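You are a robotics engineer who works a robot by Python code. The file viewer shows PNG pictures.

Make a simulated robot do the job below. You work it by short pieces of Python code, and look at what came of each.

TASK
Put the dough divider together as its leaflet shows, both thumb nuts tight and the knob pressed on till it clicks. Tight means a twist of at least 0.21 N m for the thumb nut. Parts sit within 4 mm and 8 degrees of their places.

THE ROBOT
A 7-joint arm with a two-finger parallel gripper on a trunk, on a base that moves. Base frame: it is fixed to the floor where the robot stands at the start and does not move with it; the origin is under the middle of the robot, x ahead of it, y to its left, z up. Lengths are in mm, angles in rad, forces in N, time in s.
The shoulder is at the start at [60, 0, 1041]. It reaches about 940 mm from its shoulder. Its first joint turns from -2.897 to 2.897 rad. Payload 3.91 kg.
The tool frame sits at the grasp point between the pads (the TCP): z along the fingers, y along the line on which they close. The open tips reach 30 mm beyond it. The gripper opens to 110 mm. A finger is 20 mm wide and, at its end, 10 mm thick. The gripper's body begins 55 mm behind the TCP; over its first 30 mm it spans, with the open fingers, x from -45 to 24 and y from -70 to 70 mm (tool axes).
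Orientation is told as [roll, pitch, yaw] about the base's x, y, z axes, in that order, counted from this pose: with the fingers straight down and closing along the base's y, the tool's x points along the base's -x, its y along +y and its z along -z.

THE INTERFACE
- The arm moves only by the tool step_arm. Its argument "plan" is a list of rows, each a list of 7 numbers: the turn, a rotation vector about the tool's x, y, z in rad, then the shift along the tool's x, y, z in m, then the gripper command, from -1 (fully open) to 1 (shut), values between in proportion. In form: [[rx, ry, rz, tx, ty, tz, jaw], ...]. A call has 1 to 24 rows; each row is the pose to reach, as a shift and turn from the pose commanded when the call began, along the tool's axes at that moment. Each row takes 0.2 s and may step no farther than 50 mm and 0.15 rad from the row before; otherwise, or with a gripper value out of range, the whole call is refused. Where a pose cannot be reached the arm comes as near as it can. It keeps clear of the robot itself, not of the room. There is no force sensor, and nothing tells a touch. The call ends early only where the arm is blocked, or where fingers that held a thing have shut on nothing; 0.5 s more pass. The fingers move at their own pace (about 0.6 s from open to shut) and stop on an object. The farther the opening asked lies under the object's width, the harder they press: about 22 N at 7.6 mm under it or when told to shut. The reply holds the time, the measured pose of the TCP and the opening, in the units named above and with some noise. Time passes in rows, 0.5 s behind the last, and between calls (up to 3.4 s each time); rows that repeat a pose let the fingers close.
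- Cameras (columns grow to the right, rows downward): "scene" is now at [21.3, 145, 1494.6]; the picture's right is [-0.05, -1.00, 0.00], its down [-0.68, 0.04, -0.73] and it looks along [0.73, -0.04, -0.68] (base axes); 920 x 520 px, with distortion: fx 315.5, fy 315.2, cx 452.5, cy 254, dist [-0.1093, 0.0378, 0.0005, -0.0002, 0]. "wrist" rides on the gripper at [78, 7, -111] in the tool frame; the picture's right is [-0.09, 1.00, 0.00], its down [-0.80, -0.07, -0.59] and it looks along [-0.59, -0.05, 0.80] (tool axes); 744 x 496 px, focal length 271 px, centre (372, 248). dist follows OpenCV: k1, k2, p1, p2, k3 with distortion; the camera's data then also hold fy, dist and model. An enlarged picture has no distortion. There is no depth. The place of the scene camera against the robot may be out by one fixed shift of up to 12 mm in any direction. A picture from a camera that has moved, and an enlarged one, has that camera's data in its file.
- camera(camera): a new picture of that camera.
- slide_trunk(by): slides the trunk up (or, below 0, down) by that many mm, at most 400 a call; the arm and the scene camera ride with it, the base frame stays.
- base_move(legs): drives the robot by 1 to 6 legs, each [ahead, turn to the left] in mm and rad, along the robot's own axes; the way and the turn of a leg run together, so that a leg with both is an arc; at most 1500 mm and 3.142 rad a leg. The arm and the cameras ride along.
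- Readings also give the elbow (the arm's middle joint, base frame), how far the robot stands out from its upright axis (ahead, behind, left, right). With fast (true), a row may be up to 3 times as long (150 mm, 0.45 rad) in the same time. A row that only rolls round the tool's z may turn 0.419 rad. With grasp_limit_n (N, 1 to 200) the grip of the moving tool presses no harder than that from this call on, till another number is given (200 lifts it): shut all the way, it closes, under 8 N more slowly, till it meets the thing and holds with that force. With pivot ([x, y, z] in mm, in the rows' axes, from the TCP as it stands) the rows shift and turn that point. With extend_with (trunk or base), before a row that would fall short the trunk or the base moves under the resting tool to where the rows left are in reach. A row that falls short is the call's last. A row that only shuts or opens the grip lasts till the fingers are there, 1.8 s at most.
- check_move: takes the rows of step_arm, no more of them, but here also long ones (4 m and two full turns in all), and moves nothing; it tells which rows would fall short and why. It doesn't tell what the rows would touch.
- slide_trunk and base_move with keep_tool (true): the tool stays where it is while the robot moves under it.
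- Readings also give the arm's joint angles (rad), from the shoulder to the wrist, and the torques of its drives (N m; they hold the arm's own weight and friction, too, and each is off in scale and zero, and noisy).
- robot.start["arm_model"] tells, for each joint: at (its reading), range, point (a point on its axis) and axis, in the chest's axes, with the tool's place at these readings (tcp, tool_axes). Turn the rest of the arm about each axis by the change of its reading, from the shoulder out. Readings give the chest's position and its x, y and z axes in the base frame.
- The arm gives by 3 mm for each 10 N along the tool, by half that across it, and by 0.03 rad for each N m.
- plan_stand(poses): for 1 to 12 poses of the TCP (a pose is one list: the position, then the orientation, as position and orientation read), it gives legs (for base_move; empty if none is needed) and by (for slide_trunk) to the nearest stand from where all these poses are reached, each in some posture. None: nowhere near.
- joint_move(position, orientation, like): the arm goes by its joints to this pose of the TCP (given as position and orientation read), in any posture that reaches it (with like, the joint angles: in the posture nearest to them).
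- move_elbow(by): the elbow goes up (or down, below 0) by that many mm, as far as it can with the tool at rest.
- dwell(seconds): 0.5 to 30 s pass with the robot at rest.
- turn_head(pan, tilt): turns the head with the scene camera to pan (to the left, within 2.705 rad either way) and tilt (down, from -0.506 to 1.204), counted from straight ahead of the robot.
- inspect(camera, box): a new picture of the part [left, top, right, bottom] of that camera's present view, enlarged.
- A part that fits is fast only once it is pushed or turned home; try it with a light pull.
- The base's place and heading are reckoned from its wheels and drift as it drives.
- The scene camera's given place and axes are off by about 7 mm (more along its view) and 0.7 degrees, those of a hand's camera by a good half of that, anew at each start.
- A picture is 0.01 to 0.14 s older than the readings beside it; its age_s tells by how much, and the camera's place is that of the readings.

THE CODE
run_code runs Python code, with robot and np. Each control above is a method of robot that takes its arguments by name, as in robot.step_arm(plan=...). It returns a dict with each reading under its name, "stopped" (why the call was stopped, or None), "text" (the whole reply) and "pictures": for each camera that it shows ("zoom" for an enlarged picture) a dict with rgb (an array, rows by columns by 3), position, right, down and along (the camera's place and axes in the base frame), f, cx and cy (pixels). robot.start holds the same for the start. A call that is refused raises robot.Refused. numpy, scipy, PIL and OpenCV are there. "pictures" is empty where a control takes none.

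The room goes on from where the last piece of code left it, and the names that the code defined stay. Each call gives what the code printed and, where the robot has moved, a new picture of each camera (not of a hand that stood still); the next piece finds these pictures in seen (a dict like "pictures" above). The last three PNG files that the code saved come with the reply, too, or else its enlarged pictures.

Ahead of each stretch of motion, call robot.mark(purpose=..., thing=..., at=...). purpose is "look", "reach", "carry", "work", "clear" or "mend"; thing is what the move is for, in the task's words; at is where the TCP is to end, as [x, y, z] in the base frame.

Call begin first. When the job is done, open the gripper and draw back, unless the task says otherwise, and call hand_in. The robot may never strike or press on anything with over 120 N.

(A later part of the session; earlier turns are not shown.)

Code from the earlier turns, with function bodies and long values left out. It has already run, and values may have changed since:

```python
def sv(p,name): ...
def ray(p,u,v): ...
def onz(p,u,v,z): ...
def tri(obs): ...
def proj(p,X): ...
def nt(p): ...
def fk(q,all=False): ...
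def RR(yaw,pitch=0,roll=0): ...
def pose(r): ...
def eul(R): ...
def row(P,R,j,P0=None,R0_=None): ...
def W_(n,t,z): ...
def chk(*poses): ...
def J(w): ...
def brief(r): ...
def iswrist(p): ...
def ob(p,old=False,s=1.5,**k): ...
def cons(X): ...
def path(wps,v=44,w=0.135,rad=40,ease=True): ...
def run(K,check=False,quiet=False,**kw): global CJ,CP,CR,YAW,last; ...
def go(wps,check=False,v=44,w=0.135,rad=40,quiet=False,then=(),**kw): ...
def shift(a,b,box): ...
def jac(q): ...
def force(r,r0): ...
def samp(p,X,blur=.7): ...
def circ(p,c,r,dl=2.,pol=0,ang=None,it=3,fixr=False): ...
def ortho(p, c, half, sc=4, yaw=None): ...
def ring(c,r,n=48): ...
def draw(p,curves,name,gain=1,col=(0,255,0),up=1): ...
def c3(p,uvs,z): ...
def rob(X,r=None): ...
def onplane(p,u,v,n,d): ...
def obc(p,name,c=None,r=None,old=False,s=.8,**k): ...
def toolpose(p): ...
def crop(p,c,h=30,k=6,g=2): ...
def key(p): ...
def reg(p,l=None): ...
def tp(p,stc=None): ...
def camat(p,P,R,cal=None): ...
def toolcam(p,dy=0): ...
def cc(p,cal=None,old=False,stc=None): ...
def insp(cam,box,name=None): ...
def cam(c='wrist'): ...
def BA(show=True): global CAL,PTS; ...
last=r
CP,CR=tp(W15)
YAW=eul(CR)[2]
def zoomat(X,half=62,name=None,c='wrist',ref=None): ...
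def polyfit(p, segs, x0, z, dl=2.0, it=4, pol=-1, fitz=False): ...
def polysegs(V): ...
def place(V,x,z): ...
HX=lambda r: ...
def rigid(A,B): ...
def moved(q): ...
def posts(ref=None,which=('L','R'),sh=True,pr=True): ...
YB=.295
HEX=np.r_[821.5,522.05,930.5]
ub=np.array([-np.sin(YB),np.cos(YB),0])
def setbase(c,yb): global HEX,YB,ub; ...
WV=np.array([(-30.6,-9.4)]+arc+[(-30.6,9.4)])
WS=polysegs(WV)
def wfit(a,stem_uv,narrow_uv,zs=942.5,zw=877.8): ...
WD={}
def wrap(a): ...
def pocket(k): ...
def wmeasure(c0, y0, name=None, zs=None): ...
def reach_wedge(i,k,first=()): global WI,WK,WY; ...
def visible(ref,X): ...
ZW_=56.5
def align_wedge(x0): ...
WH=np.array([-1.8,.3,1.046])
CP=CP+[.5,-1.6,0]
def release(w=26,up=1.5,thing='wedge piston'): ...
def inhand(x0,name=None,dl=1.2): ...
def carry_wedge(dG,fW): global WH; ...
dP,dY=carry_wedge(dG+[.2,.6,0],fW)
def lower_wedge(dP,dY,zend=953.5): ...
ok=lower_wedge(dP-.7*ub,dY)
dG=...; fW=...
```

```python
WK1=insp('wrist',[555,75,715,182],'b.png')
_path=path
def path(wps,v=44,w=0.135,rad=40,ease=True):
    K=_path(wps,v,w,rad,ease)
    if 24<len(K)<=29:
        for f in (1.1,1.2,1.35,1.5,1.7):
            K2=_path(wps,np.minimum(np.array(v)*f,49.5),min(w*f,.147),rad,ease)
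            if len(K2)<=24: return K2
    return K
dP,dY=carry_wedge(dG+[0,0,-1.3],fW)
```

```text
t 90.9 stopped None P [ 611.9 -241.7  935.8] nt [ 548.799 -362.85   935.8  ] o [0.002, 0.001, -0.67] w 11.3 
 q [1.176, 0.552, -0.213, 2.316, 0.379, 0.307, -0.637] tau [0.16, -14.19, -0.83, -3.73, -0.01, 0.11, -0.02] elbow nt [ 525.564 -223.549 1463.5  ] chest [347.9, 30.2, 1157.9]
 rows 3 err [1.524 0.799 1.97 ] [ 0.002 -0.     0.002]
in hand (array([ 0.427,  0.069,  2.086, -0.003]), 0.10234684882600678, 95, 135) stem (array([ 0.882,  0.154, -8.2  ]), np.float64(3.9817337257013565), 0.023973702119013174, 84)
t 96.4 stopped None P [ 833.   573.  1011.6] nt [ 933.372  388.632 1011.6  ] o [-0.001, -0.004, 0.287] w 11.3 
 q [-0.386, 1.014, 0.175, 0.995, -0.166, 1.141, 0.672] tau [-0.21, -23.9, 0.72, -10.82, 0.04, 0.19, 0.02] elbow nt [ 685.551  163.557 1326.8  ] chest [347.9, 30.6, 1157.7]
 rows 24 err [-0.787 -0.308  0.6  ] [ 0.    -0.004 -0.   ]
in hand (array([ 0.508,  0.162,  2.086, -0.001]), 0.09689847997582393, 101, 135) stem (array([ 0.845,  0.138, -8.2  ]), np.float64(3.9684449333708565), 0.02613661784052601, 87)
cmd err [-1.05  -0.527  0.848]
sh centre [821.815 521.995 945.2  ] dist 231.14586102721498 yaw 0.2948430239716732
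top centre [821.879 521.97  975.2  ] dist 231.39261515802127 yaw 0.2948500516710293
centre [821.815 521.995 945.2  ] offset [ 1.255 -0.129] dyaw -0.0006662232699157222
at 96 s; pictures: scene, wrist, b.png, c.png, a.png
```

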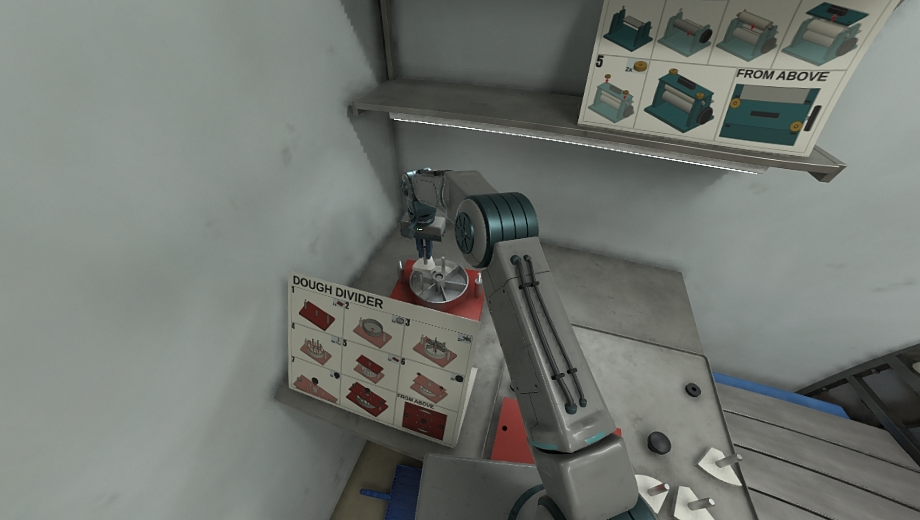

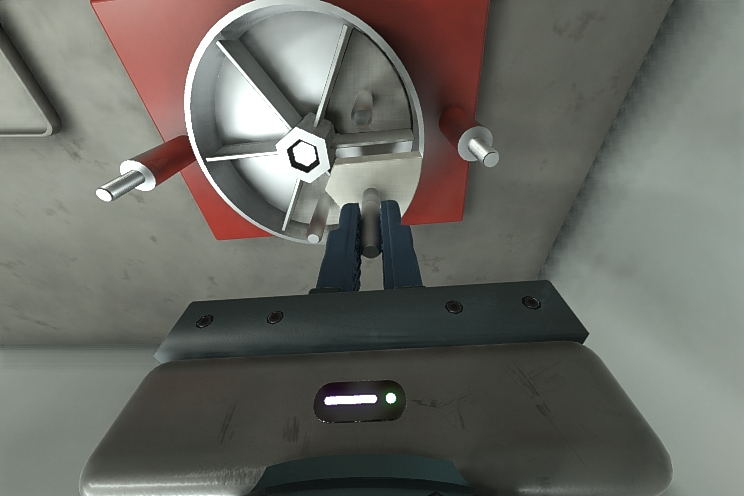

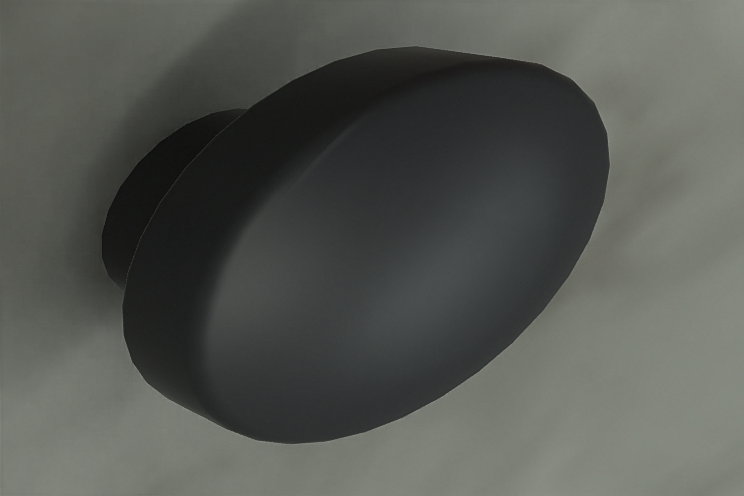

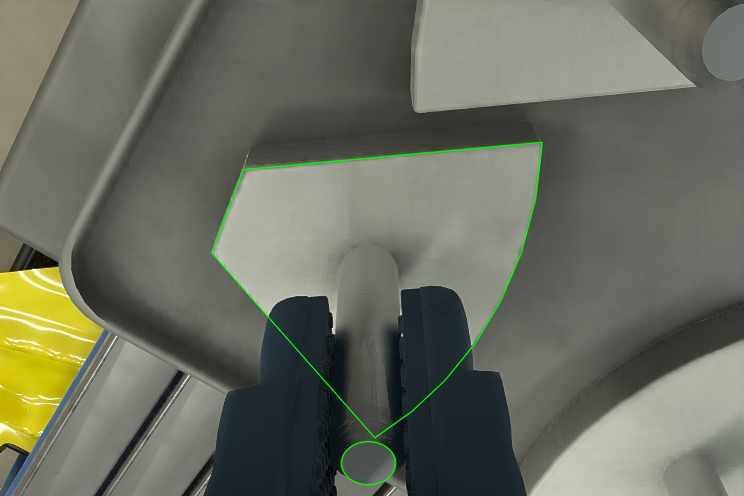

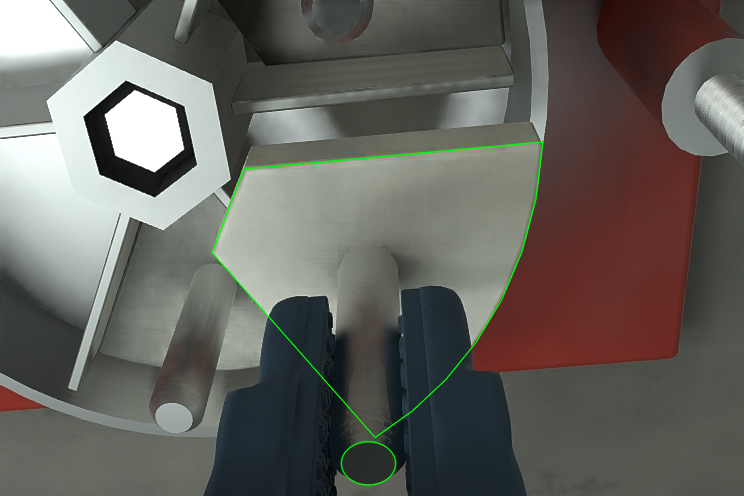

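```python
ok=lower_wedge(dP+[-.2,.1,0],dY);print(ok)
if ok:
    release();dG,fW=reach_wedge(4,3);insp('scene',[370,235,510,315],'b.png')
```

```text
t 98.7 stopped None P [835.5 574.4 955.9] nt [936.107 389.486 955.9  ] o [0.001, -0.002, 0.287] w 11.3 
 q [-0.386, 1.096, 0.164, 0.995, -0.168, 1.059, 0.67] tau [0.11, -21.18, 0.83, -8.41, 0.09, -0.11, -0.04] elbow nt [ 695.456  174.65  1298.9  ] chest [347.7, 30.3, 1157.8]
 rows 10 err [0.258 0.821 2.4  ] [ 0.002 -0.002 -0.002]
force [-1.142 -1.426 -3.835] z 955.7197823095651
stem in hand (array([ 0.847,  0.124, -8.2  ]), np.float64(3.970284007914921), 0.025544429785548273, 88)
True
t 104.5 stopped None P [ 699.6 -225.3  934.9] nt [ 637.996 -364.914  934.9  ] o [0.001, -0.003, 0.03] w 31.4 
 q [1.171, 0.599, 0.005, 2.169, 0.002, 0.374, -0.785] tau [0.08, -16.03, -0.14, -4.89, 0.0, 0.13, -0.01] elbow nt [ 542.515 -232.339 1449.5  ] chest [347.9, 30.3, 1157.5]
 rows 23 err [-2.288 -2.554 -0.1  ] [ 0.001 -0.003 -0.001]
stem (array([ 702.808, -221.956,  942.5  ]), np.float64(4.036797761810841), 0.025410043508301783, 90) 
wedge (array([ 702.334, -222.09 ,   -3.11 ,    0.315]), 0.04504812769039401, 105, 135)
cmd err [-2.11  -2.522  0.042] stem in tool [-3.151  3.232 -7.443] wedge in tool [-2.508  2.979 57.255]
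at 105 s; pictures: scene, wrist, a.png, b.png
```

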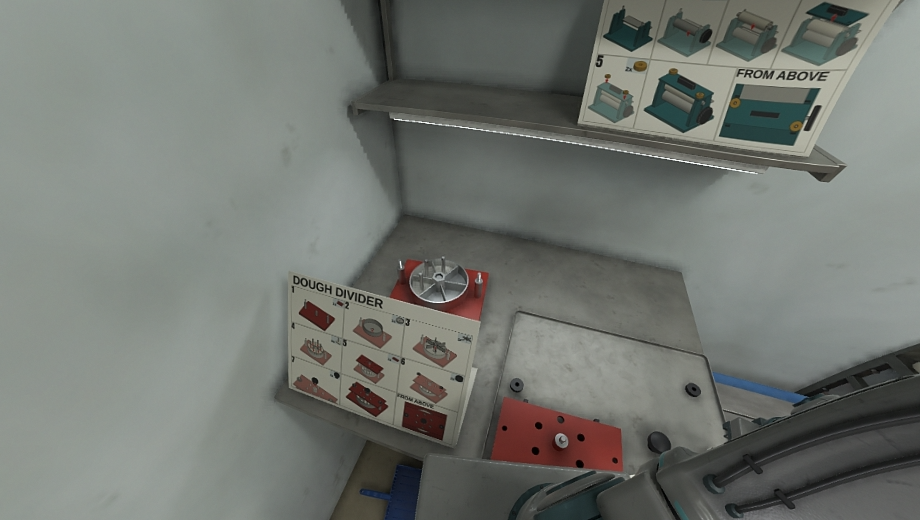

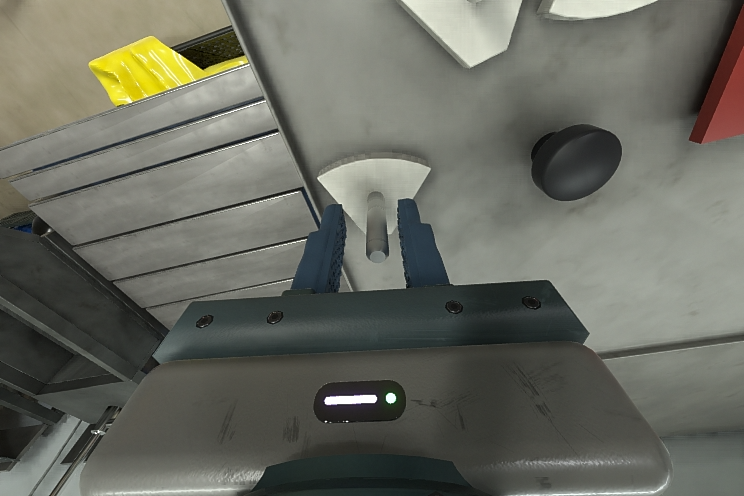

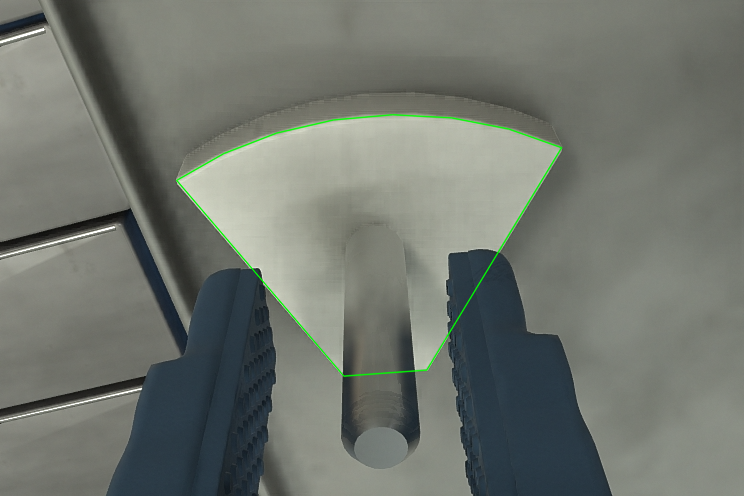

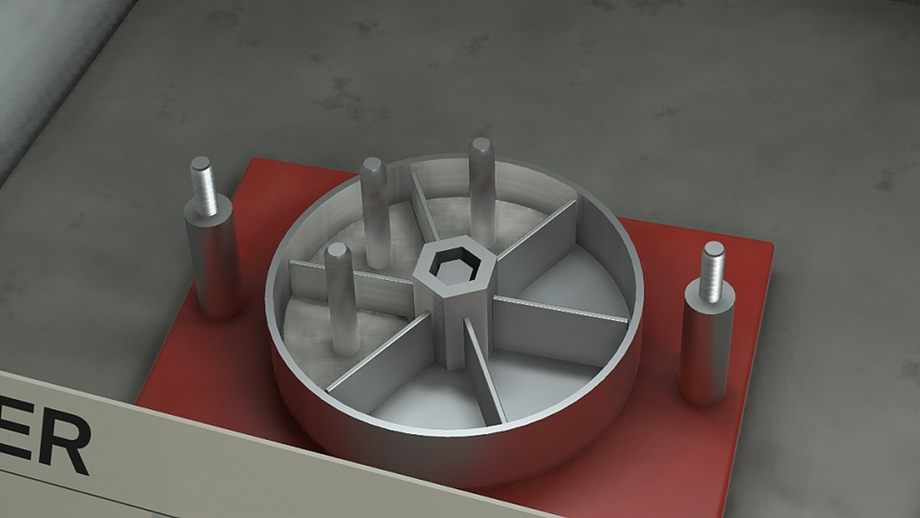

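```python
WK2=insp('wrist',[500,110,660,217],'b.png')
dP,dY=carry_wedge(dG+[0,0,-.5],fW)
```

```text
t 105.4 stopped None P [ 702.5 -220.9  934.4] nt [ 641.742 -361.207  934.4  ] o [0.001, -0.003, 0.03] w 11.6 
 q [1.161, 0.597, 0.005, 2.169, 0.003, 0.374, -0.778] tau [0.29, -15.19, 0.08, -4.41, 0.1, 0.09, -0.05] elbow nt [ 547.589 -229.117 1452.1  ] chest [347.8, 30.3, 1157.5]
 rows 3 err [-1.655 -0.986 -0.15 ] [ 0.001 -0.003 -0.001]
in hand (array([-0.629,  0.101,  0.004,  0.104]), 0.04651020326242762, 98, 135) stem (array([-1.117,  0.035, -8.2  ]), np.float64(3.9669384093559974), 0.024937874696338902, 83)
t 110.3 stopped None P [ 770.3  508.9 1012. ] nt [ 858.786  338.862 1012.   ] o [-0.003, -0.002, 0.298] w 11.6 
 q [-0.298, 0.778, 0.274, 1.492, -0.25, 0.904, 0.766] tau [0.24, -21.08, 1.17, -9.02, 0.01, -0.07, 0.0] elbow nt [ 656.009  122.369 1404.2  ] chest [347.7, 30.6, 1158.1]
 rows 22 err [-0.982  1.726  1.   ] [-0.002 -0.003 -0.002]
in hand (array([-0.686,  0.048,  0.002,  0.047]), 0.04719312278692018, 97, 135) stem (array([-1.172,  0.064, -8.2  ]), np.float64(3.9669528827870497), 0.026316733924210745, 89)
cmd err [-0.998  0.694  0.774]
sh centre [823.204 522.645 945.2  ] dist 231.40996415774586 yaw 0.29578861191144357
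top centre [823.339 522.688 975.2  ] dist 231.70200573385142 yaw 0.2958012045738145
centre [823.204 522.645 945.2  ] offset [ 2.402 -0.506] dyaw -0.001113594485913083
at 110 s; pictures: scene, wrist, b.png, c.png, a.png
```

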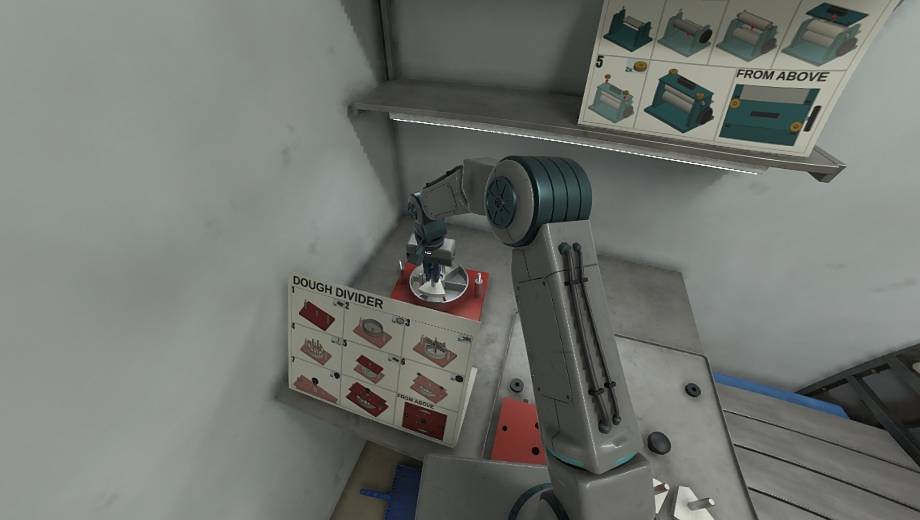

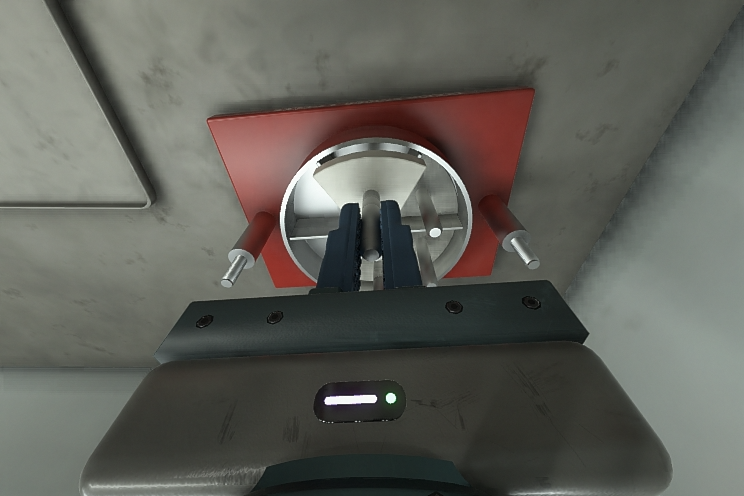

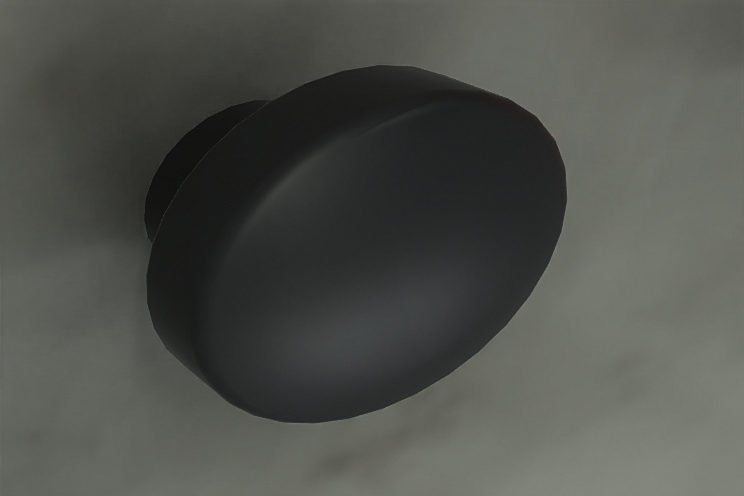

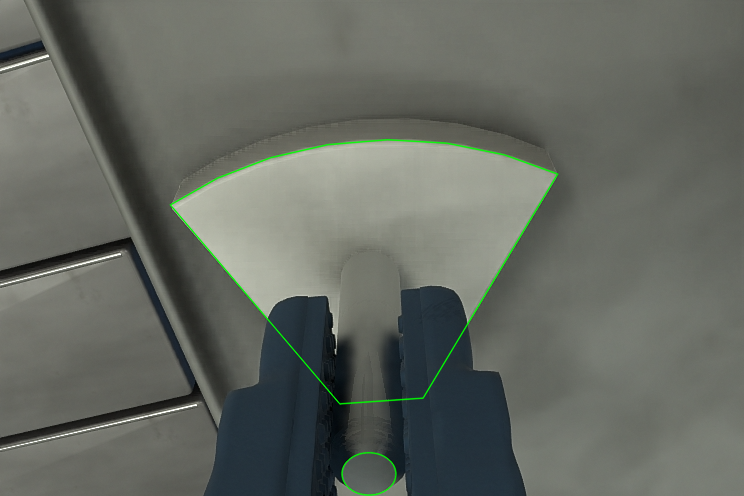

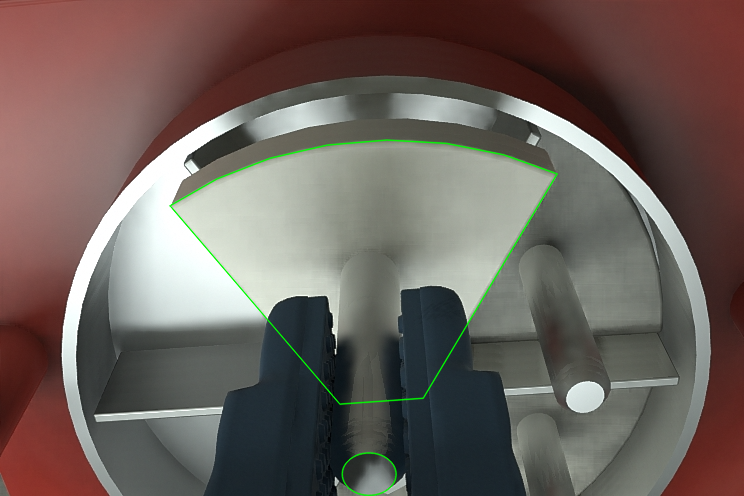

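```python
_posts=posts
def posts(ref=None,which=('L','R'),sh=True,pr=True):
    ref=ref or cam();o=_posts(ref,which,sh,pr);C=cc(ref)['position']
    if len(which)==2:
        for k in (['sh'] if sh else [])+['top']:
            f=230/np.linalg.norm(o['L'+k]-o['R'+k])
            for s in 'LRc': o[s+k]=C+(o[s+k]-C)*f
            print(' scaled',k,o['c'+k])
    return o
dP,dY=align_wedge(WH)
ok=lower_wedge(dP+[-.3,-.1,0],dY);print(ok)
if ok:
    release();dG,fW=reach_wedge(2,4);insp('scene',[370,235,510,315],'b.png')
```

```text
in hand (array([-0.687,  0.047,  0.002,  0.047]), 0.04869419385321489, 97, 135) stem (array([-1.171,  0.063, -8.2  ]), np.float64(3.9677243106924314), 0.02735102748961671, 89)
cmd err [-0.998  0.694  0.774]
sh centre [823.202 522.644 945.2  ] dist 231.40679853649254 yaw 0.29577392817619513
top centre [823.339 522.689 975.2  ] dist 231.70519887987967 yaw 0.29579981356971957
 scaled sh [822.385 522.453 946.302]
 scaled top [822.349 522.458 976.314]
centre [822.385 522.453 946.302] offset [ 1.582 -0.697] dyaw -0.0013018881190092202
t 112.5 stopped None P [772.9 507.7 956.5] nt [861.083 337.15  956.5  ] o [-0.001, -0.003, 0.298] w 11.6 
 q [-0.311, 0.869, 0.248, 1.497, -0.267, 0.808, 0.775] tau [-0.18, -19.57, 0.74, -8.0, -0.13, -0.24, 0.02] elbow nt [ 671.837  133.44  1375.5  ] chest [347.7, 30.4, 1158.1]
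 rows 10 err [-0.065  1.023  3.   ] [-0.    -0.003 -0.004]
force [-0.334 -0.129 -2.682] z 956.0496433438273
stem in hand (array([-1.169,  0.063, -8.2  ]), np.float64(3.963876509952602), 0.026308685933836617, 87)
True
t 118.1 stopped None P [ 597.9 -171.   935.7] nt [ 549.701 -290.783  935.7  ] o [0.003, 0.004, -0.673] w 33.7 
 q [1.206, 0.471, -0.065, 2.512, 0.188, 0.166, -0.363] tau [0.31, -12.62, -0.32, -2.58, 0.01, 0.03, -0.02] elbow nt [ 512.626 -204.466 1481.1  ] chest [347.0, 30.0, 1157.0]
 rows 23 err [0.387 0.999 0.7  ] [ 0.005  0.001 -0.003]
stem (array([ 597.836, -172.417,  942.5  ]), np.float64(4.028209832888963), 0.025627366016858222, 82) 
wedge (array([ 597.327, -172.546,   -2.764,    0.229]), 0.09419982168030738, 96, 135)
cmd err [0.064 0.871 1.101] stem in tool [-0.975 -0.83  -6.406] wedge in tool [-0.971 -1.43  58.293]
at 118 s; pictures: scene, wrist, a.png, b.png
```

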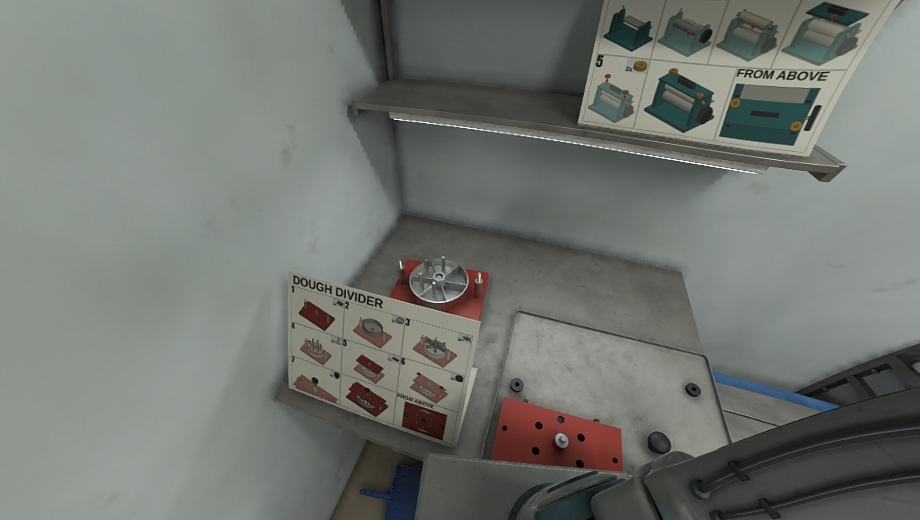

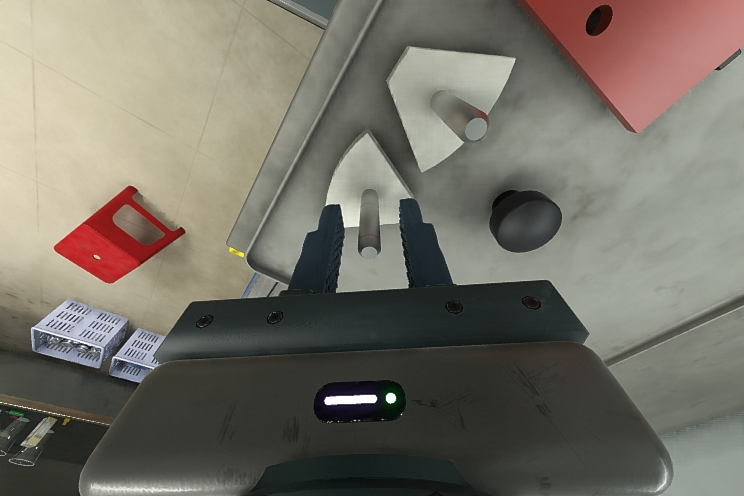

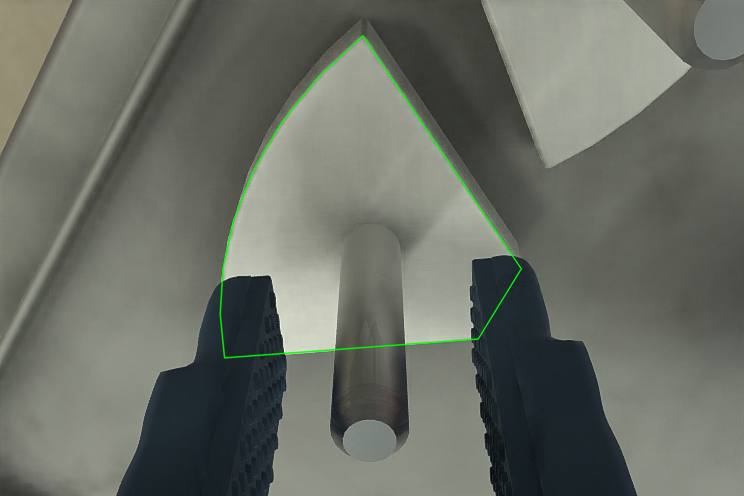

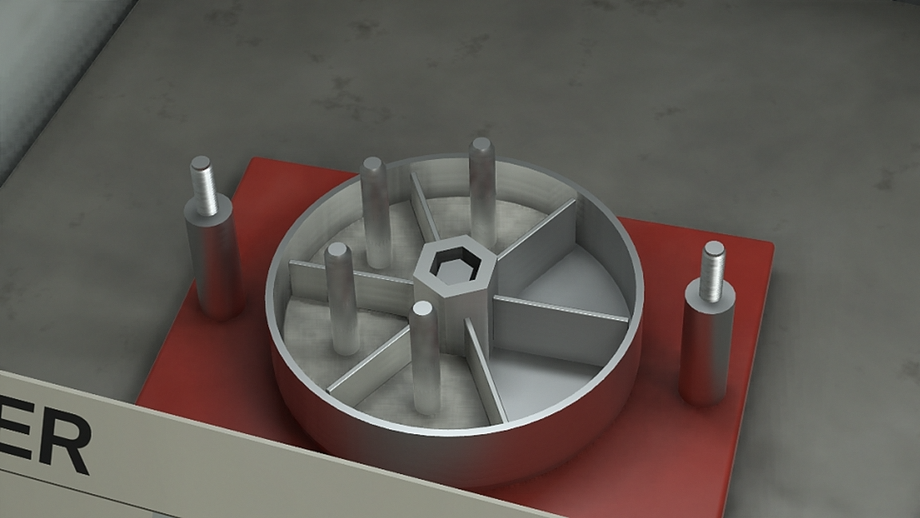

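```python
a,f,_=wmeasure(WD[1][0],WD[1][1][2]);WD[1]=(a,f)
WK3=insp('wrist',[460,175,590,262])
def carry_wedge(dG,fW):
    global WH
    go([(CP+.9*dG,WY,J(24))],then=[1,1])
    yg=wrap(np.pi-(fW[2]-WY))
    p,a=pocket(WK);robot.mark(purpose='carry',thing='wedge piston',at=list(np.r_[p[:2],955]))
    P_,R_=tp(cam());x0=(R_.T@(np.r_[fW[:2],900]-P_))[0]
    x=inhand([x0,0,yg],'c.png');WH=x;yp=YB+wrap(a-(np.pi-x[2])-YB);p=p-RR(yp)@[x[0],x[1],0]
    assert 10<last['width']<13.5 and abs(wrap(x[2]-yg))<.25
    wps=[(np.r_[CP[:2],1000],WY,1),(W_(870,30,1068),(WY+yp)/2,1),(np.r_[p[:2],1064],yp,1),(np.r_[p[:2],1011],yp,1)]
    K=path(wps,v=[42,49,49,24],rad=[25,100,20])
    run(K)
    return align_wedge(x)
setbase([822.1,522.3],.2957)
dP,dY=carry_wedge(dG+[0,0,-1.3],fW)
```

```text
stem (array([ 583.103, -102.468,  942.5  ]), np.float64(4.015982459716454), 0.02333989126747449, 90) 
wedge (array([ 582.848, -102.595,    0.206,    0.411]), 0.046748134925395535, 124, 135)
t 119.1 stopped None P [ 596.1 -172.6  934.3] nt [ 547.609 -291.976  934.3  ] o [0.001, 0.004, -0.673] w 11.2 
 q [1.211, 0.476, -0.063, 2.51, 0.187, 0.164, -0.367] tau [-0.03, -12.06, -0.4, -2.71, 0.02, 0.06, -0.01] elbow nt [ 512.86  -210.137 1482.3  ] chest [346.9, 30.0, 1157.0]
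 rows 3 err [-1.216  0.746  0.47 ] [ 0.003  0.003 -0.003]
in hand (array([-0.328, -0.457, -1.05 ,  0.081]), 0.07930722607332508, 101, 135) stem (array([-0.23 ,  0.078, -8.2  ]), np.float64(4.0168946015517015), 0.02468795951252023, 90)
t 123.5 stopped None P [ 810.4  473.3 1011.5] nt [ 890.671  295.748 1011.5  ] o [0.003, -0.005, 0.292] w 11.2 
 q [-0.223, 0.773, 0.246, 1.497, -0.218, 0.894, 0.66] tau [-0.1, -20.72, 0.83, -9.54, 0.01, -0.03, -0.01] elbow nt [ 664.221   95.903 1402.4  ] chest [347.0, 30.3, 1157.4]
 rows 20 err [0.494 1.313 0.5  ] [ 0.004 -0.004 -0.001]
in hand (array([-0.797, -0.672, -1.058,  0.099]), 0.0716903884123693, 103, 135) stem (array([-0.258,  0.056, -8.2  ]), np.float64(4.006059563534094), 0.025605938508133974, 89)
cmd err [0.117 0.691 0.674]
sh centre [823.276 523.113 945.2  ] dist 231.42361183256494 yaw 0.2961314484204928
top centre [823.365 523.199 975.2  ] dist 231.73234058105697 yaw 0.2961942392861503
 scaled sh [822.693 522.699 946.314]
 scaled top [822.656 522.695 976.33 ]
centre [822.693 522.699 946.314] offset [-0.135 -0.504] dyaw -0.007435560233901128
at 124 s; pictures: scene, wrist, c.png, a.png
```

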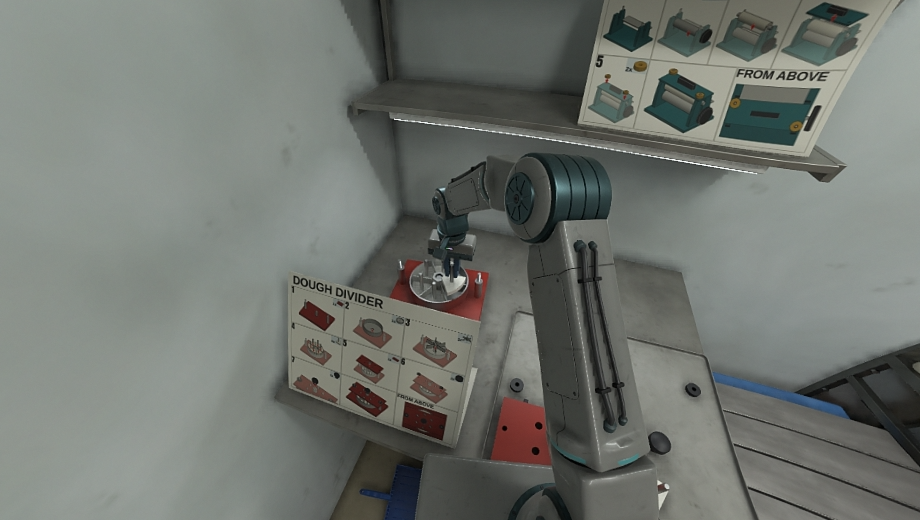

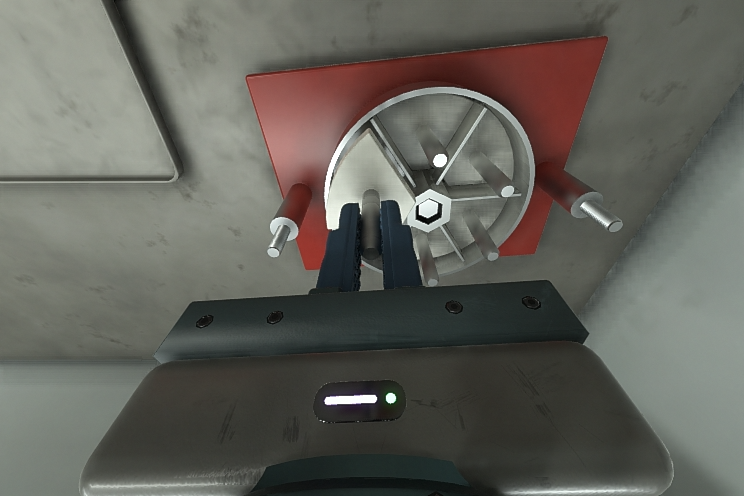

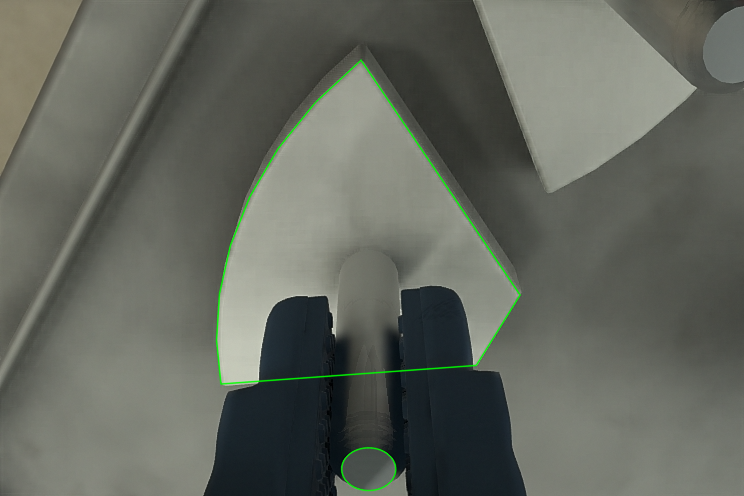

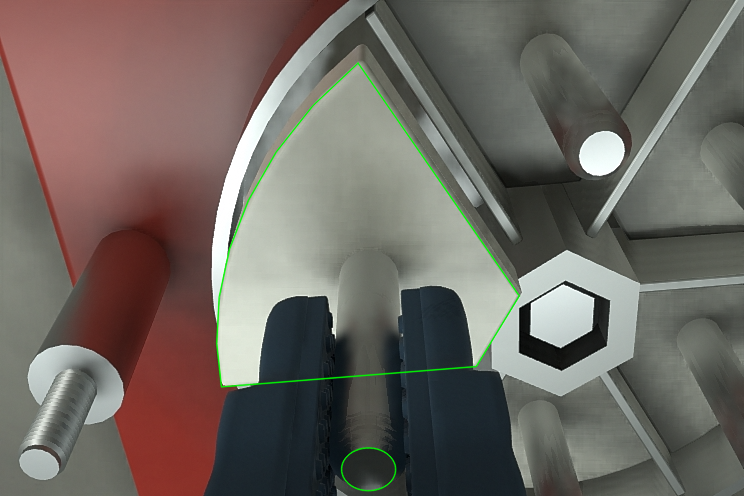

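```python
z=zoomat(HEX+[0,0,5]);print('hub',polyfit(cc(z),polysegs(HX(12.18)),[*HEX[:2],YB],936.4,pol=1,dl=2))
ok=lower_wedge(dP+[.3,-.3,0],-.003);print(ok)
s1=WD[1][0];o1=(-.6,.32);R1=RR(*o1);G1=np.r_[s1[:2],925]-R1[:,2]*11
wps1=[(np.r_[CP[:2],1030],YAW,J(26)),(W_(800,-80,1040),(-.3,.2),J(36)),(G1+[0,0,80],o1,J(36)),(G1,o1,J(32))]
go(wps1,check=True,v=[35,46,46,20],rad=[20,100,25])
```

```text
hub (array([823.259, 522.628,   0.297,  -0.01 ]), 0.019866582636437573, 48, 48)
t 125.8 stopped None P [810.4 471.6 956.3] nt [890.32  294.085 956.3  ] o [0.005, -0.005, 0.292] w 11.2 
 q [-0.237, 0.86, 0.222, 1.51, -0.234, 0.792, 0.668] tau [-0.53, -18.64, 0.84, -5.47, 0.05, 0.22, 0.03] elbow nt [ 681.735  112.545 1378.6  ] chest [346.9, 30.1, 1157.5]
 rows 10 err [-0.071  0.116  2.8  ] [ 0.006 -0.003 -0.001]
force [-5.222 -4.365 -1.779] z 955.3732186403599
stem in hand (array([-0.266,  0.063, -8.2  ]), np.float64(4.002830358900768), 0.021990449870193274, 87)
True
22 every row is in reach
at 126 s; pictures: scene, wrist, b.png
```

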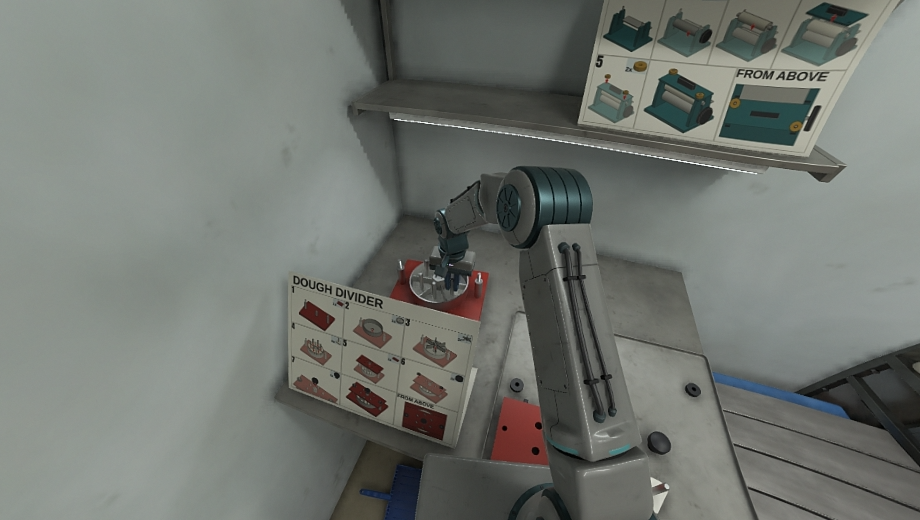

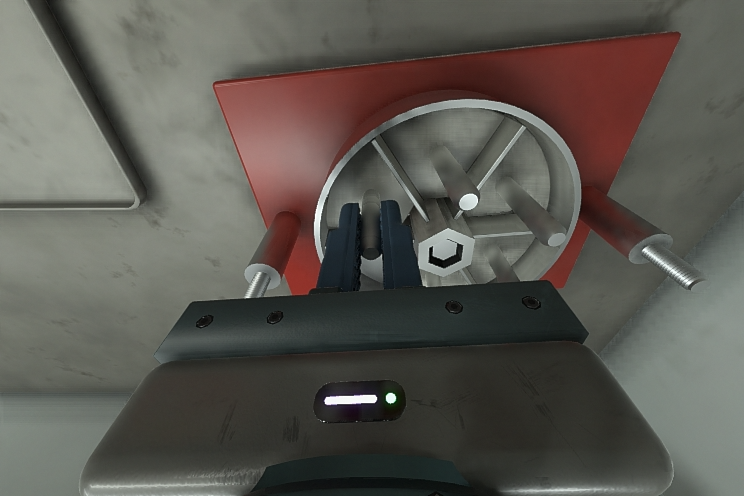

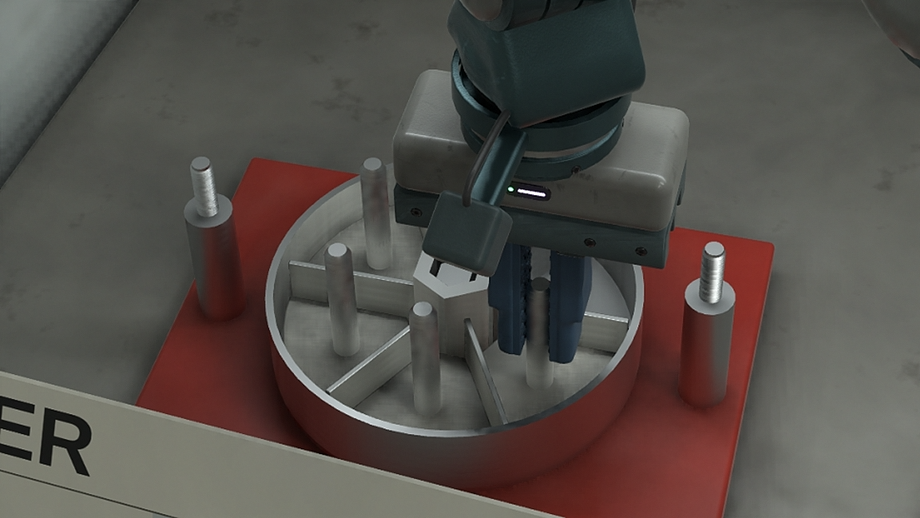

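```python
release()
robot.mark(purpose='reach',thing='wedge piston',at=list(G1))
wps1[0]=(np.r_[CP[:2],1030],YAW,J(26))
go(wps1,v=[35,46,46,18],rad=[20,100,25])
a,f,ref=wmeasure(s1,WD[1][1][2],'a.png');P_,R_=tp(ref);print('cmd err',P_-CP,'stem in tool',R_.T@(a-P_),'wedge in tool',R_.T@(np.r_[f[:2],877.8]-P_),eul(R_))
insp('scene',[370,235,510,315],'b.png')
```

```text
t 131.5 stopped None P [ 585.3 -106.3  934.8] nt [ 550.733 -224.875  934.8  ] o [0.003, 0.318, -0.595] w 32.2 
 q [1.002, 0.517, -0.11, 2.487, 0.061, 0.461, -0.155] tau [0.46, -12.25, -0.59, -2.3, -0.02, 0.48, -0.04] elbow nt [ 556.555 -190.026 1473.3  ] chest [346.9, 30.0, 1157.1]
 rows 22 err [-0.659 -1.879 -0.642] [ 0.001 -0.003  0.004]
stem (array([ 583.058, -103.508,  942.5  ]), np.float64(4.43900913896786), 0.14746726951847267, 88) 
wedge (array([ 582.734, -103.416,    0.204,    0.148]), 0.04458161420401835, 107, 135)
cmd err [-1.513 -1.372 -0.283] stem in tool [ 4.61   1.136 -6.205] wedge in tool [-15.373   0.815  55.332] [ 0.003  0.319 -0.595]
at 132 s; pictures: scene, wrist, a.png, b.png
```

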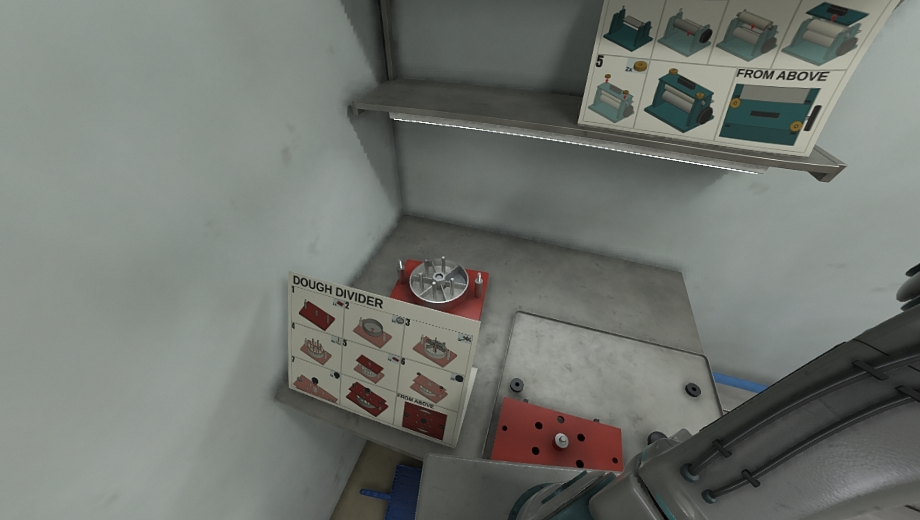

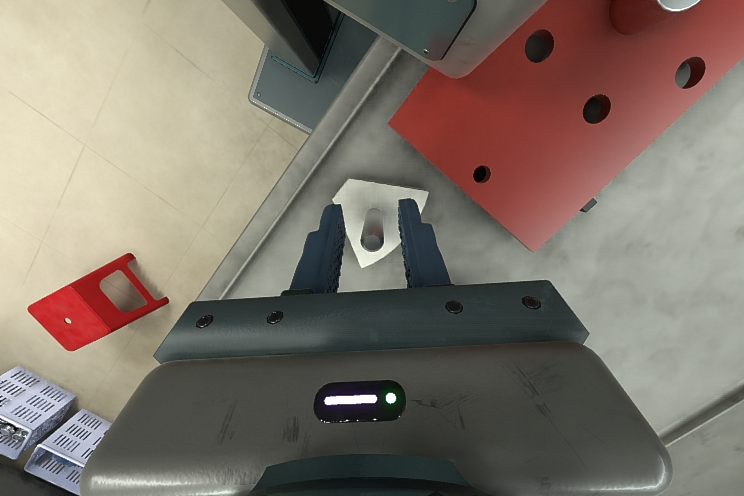

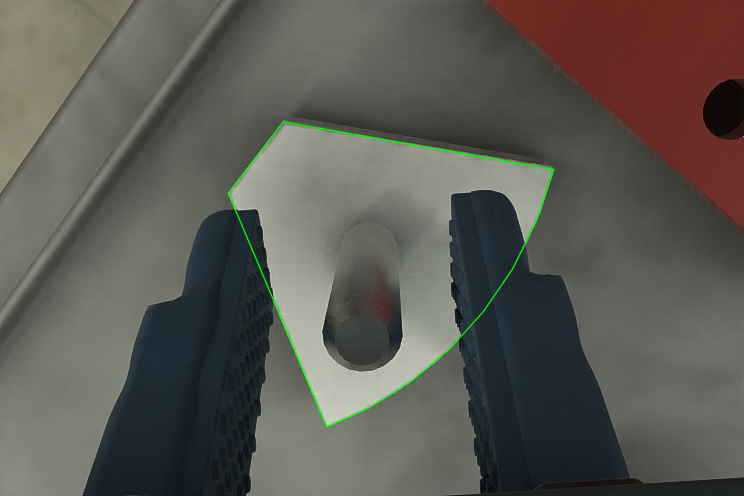

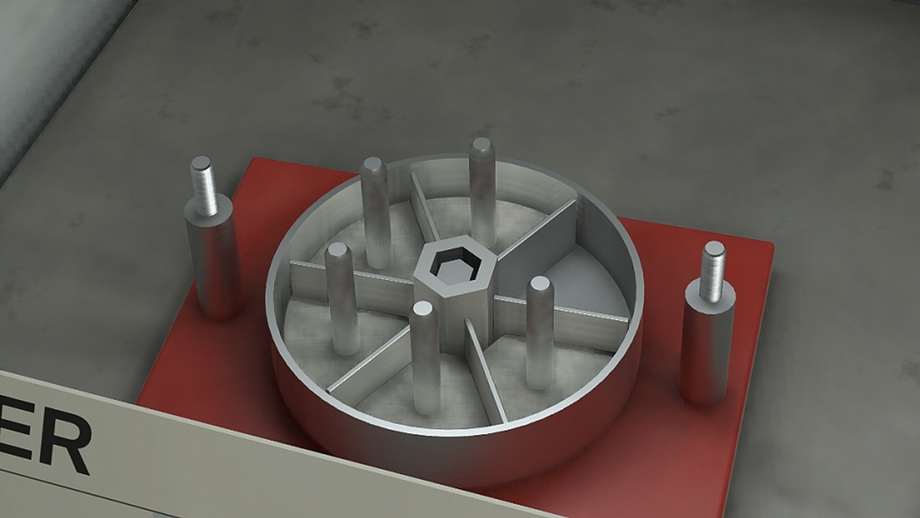

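```python
go([(CP+CR[:,1]*1.0,o1,J(24))],then=[1,1])
zw=zoomat(np.r_[f[:2],877.8],90);f=polyfit(cc(zw),WS,f[:3],877.8,dl=1.5,pol=-1)[0];P_,R_=tp(zw);print(f)
wt=R_.T@(np.r_[f[:2],877.8]-P_);dt_=R_.T@[np.cos(f[2]),np.sin(f[2]),0]
p,a5=pocket(5);o2=(o1[0]+wrap(a5-f[2]),o1[1]);R2=RR(*o2);PH=np.r_[p[:2],954]-R2@wt;print(o2,PH)
robot.mark(purpose='carry',thing='wedge piston',at=list(PH-[0,0,56]))
wps=[(CP+[0,0,70],o1,1),(W_(850,0,1068),(-1.0,.32),1),(PH+[0,0,54],o2,1),(PH,o2,1)]
go(wps,check=True,v=[40,46,46,20],rad=[25,100,20])
go(wps,v=[40,46,46,20],rad=[25,100,20])
ref=cam();P_,R_=tp(ref);w=P_+R_@wt;d=R_@dt_
zw=zoomat(w,90);f2=polyfit(cc(zw),WS,[w[0],w[1],np.arctan2(d[1],d[0])],w[2],dl=1.,pol=0);print(w,np.arctan2(d[1],d[0]),f2)
draw(cc(zw),[place(WV,f2[0],w[2])],'a.png')
z=zoomat(HEX+[0,0,5],62,'b.png');fh=polyfit(cc(z),polysegs(HX(12.18)),[*HEX[:2],YB],936,pol=1,dl=2.5);print('hub',fh)
z=insp('wrist',[170,0,530,240]);print(circ(cc(z),np.r_[HEX[:2],921.5],85.7,dl=2.5,pol=-1))
```

```text
t 132.7 stopped None P [ 585.4 -103.7  934.9] nt [ 551.368 -222.352  934.9  ] o [0.003, 0.318, -0.595] w 11.2 
 q [0.997, 0.513, -0.11, 2.489, 0.063, 0.461, -0.154] tau [0.14, -12.39, -0.54, -1.89, -0.01, 0.67, -0.02] elbow nt [ 556.911 -187.853 1471.   ] chest [347.0, 30.0, 1157.1]
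 rows 3 err [-1.124 -0.104 -0.542] [ 0.001 -0.003  0.004]
[ 583.208 -102.078    0.209    0.098]
(np.float64(-1.5600840995937788), 0.32) [ 860.145  483.985 1011.708]
21 every row is in reach
t 137.4 stopped None P [ 859.5  482.1 1010.6] nt [ 940.53   294.219 1010.6  ] o [0.003, 0.321, -1.556] w 11.2 
 q [-0.257, 0.78, 0.003, 1.492, 0.389, 0.705, 1.95] tau [0.09, -21.64, -0.05, -10.07, 0.2, -0.11, -0.01] elbow nt [ 662.622  100.431 1403.8  ] chest [346.9, 30.3, 1157.5]
 rows 21 err [-0.645 -1.885 -1.108] [ 0.001 -0.003  0.003]
[859.393 484.954 952.84 ] -0.7522457952337283 (array([859.682, 484.807,  -0.75 ,  -0.115]), 0.07600663239787692, 94, 135)
hub (array([822.075, 521.567,   0.296,  -0.048]), 0.0038327832189265984, 48, 48)
(array([822.43 , 522.689, 921.5  ]), np.float64(85.42109881101828), 0.047072855274109315, 64)
at 137 s; pictures: scene, wrist, a.png, b.png
```

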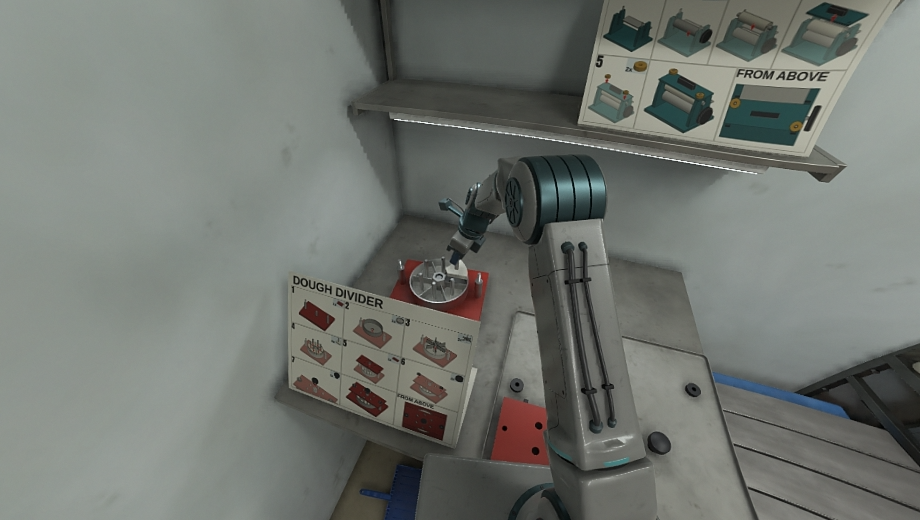

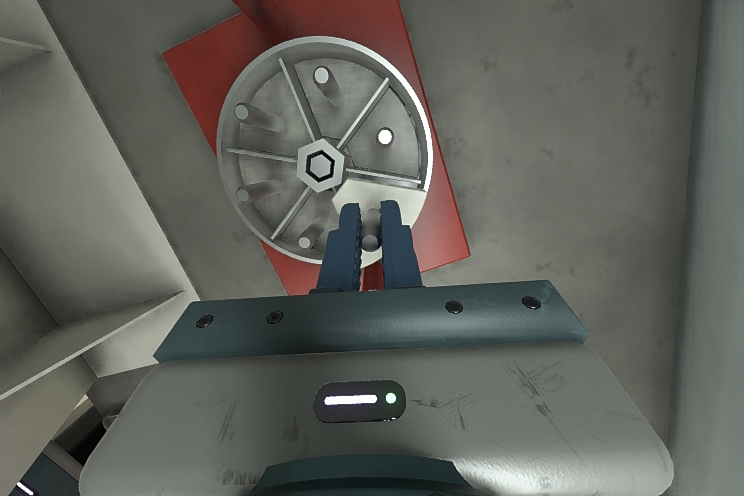

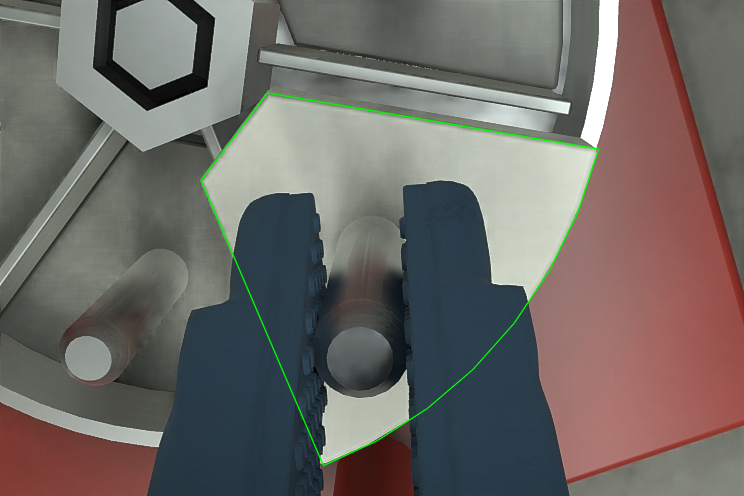

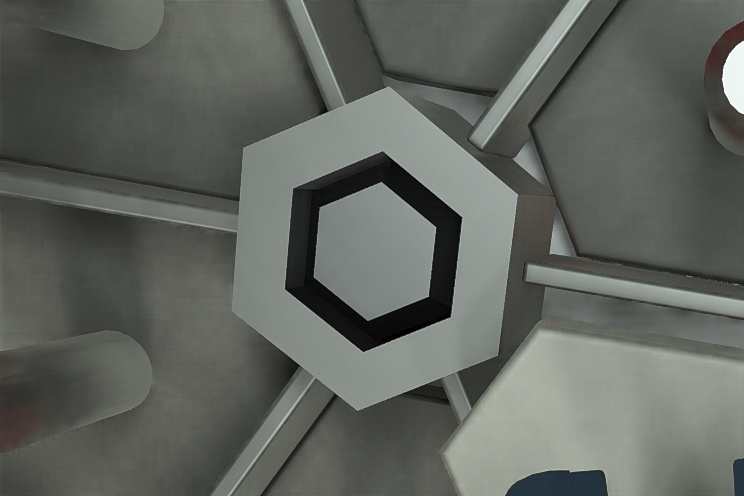

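```python
hc=fh[0][:2]
for k in range(5):
    p=np.r_[pocket(k)[0][:2]-HEX[:2]+hc,963];s=circ(cc(zoomat(p)),p,4,dl=1.4,pol=0,it=4);print(k,(s[0]-p)[:2],s[1:])
RF=last;c=CP+[.4,1.2,0]
go([(c-[0,0,4],o2,1),(c-[0,0,28],o2,1),(c-[0,0,57],o2,1)],v=[4,7,9],rad=2)
ref=cam();P_,R_=tp(ref);w=P_+R_@wt;print('force',force(last,RF),'wedge',w)
p=w+[0,0,64.7];print(circ(cc(zoomat(p,62,'a.png')),p,4,dl=1.,pol=0,it=4))
insp('scene',[370,235,510,315],'b.png')
```

```text
0 [-1.195 -0.083] (np.float64(4.017784392339711), 0.013313836861235107, 90)
1 [1.329 0.496] (np.float64(4.004629807205881), 0.0035341869610223675, 90)
2 [-0.827 -0.177] (np.float64(3.999853021829704), 0.0021030323446513677, 90)
3 [0.656 0.429] (np.float64(3.9945238752708274), 0.025551257881552436, 90)
4 [-0.454  0.207] (np.float64(3.997646920057159), 0.0233413691108324, 90)
t 139.8 stopped None P [861.  485.6 956. ] nt [942.72  297.334 956.   ] o [0.001, 0.319, -1.556] w 11.2 
 q [-0.232, 0.874, 0.042, 1.487, 0.384, 0.616, 1.929] tau [-0.09, -20.46, -0.01, -7.72, 0.13, -0.53, -0.04] elbow nt [ 687.541  105.188 1372.6  ] chest [346.8, 30.0, 1157.1]
 rows 10 err [0.455 0.415 1.292] [-0.001 -0.001  0.004]
force [-2.472 -2.031 -1.27 ] wedge [861.324 487.613 898.599]
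(array([861.332, 487.702, 963.299]), np.float64(3.9858045993536018), 0.025624428090123663, 88)
at 140 s; pictures: scene, wrist, a.png, b.png
```

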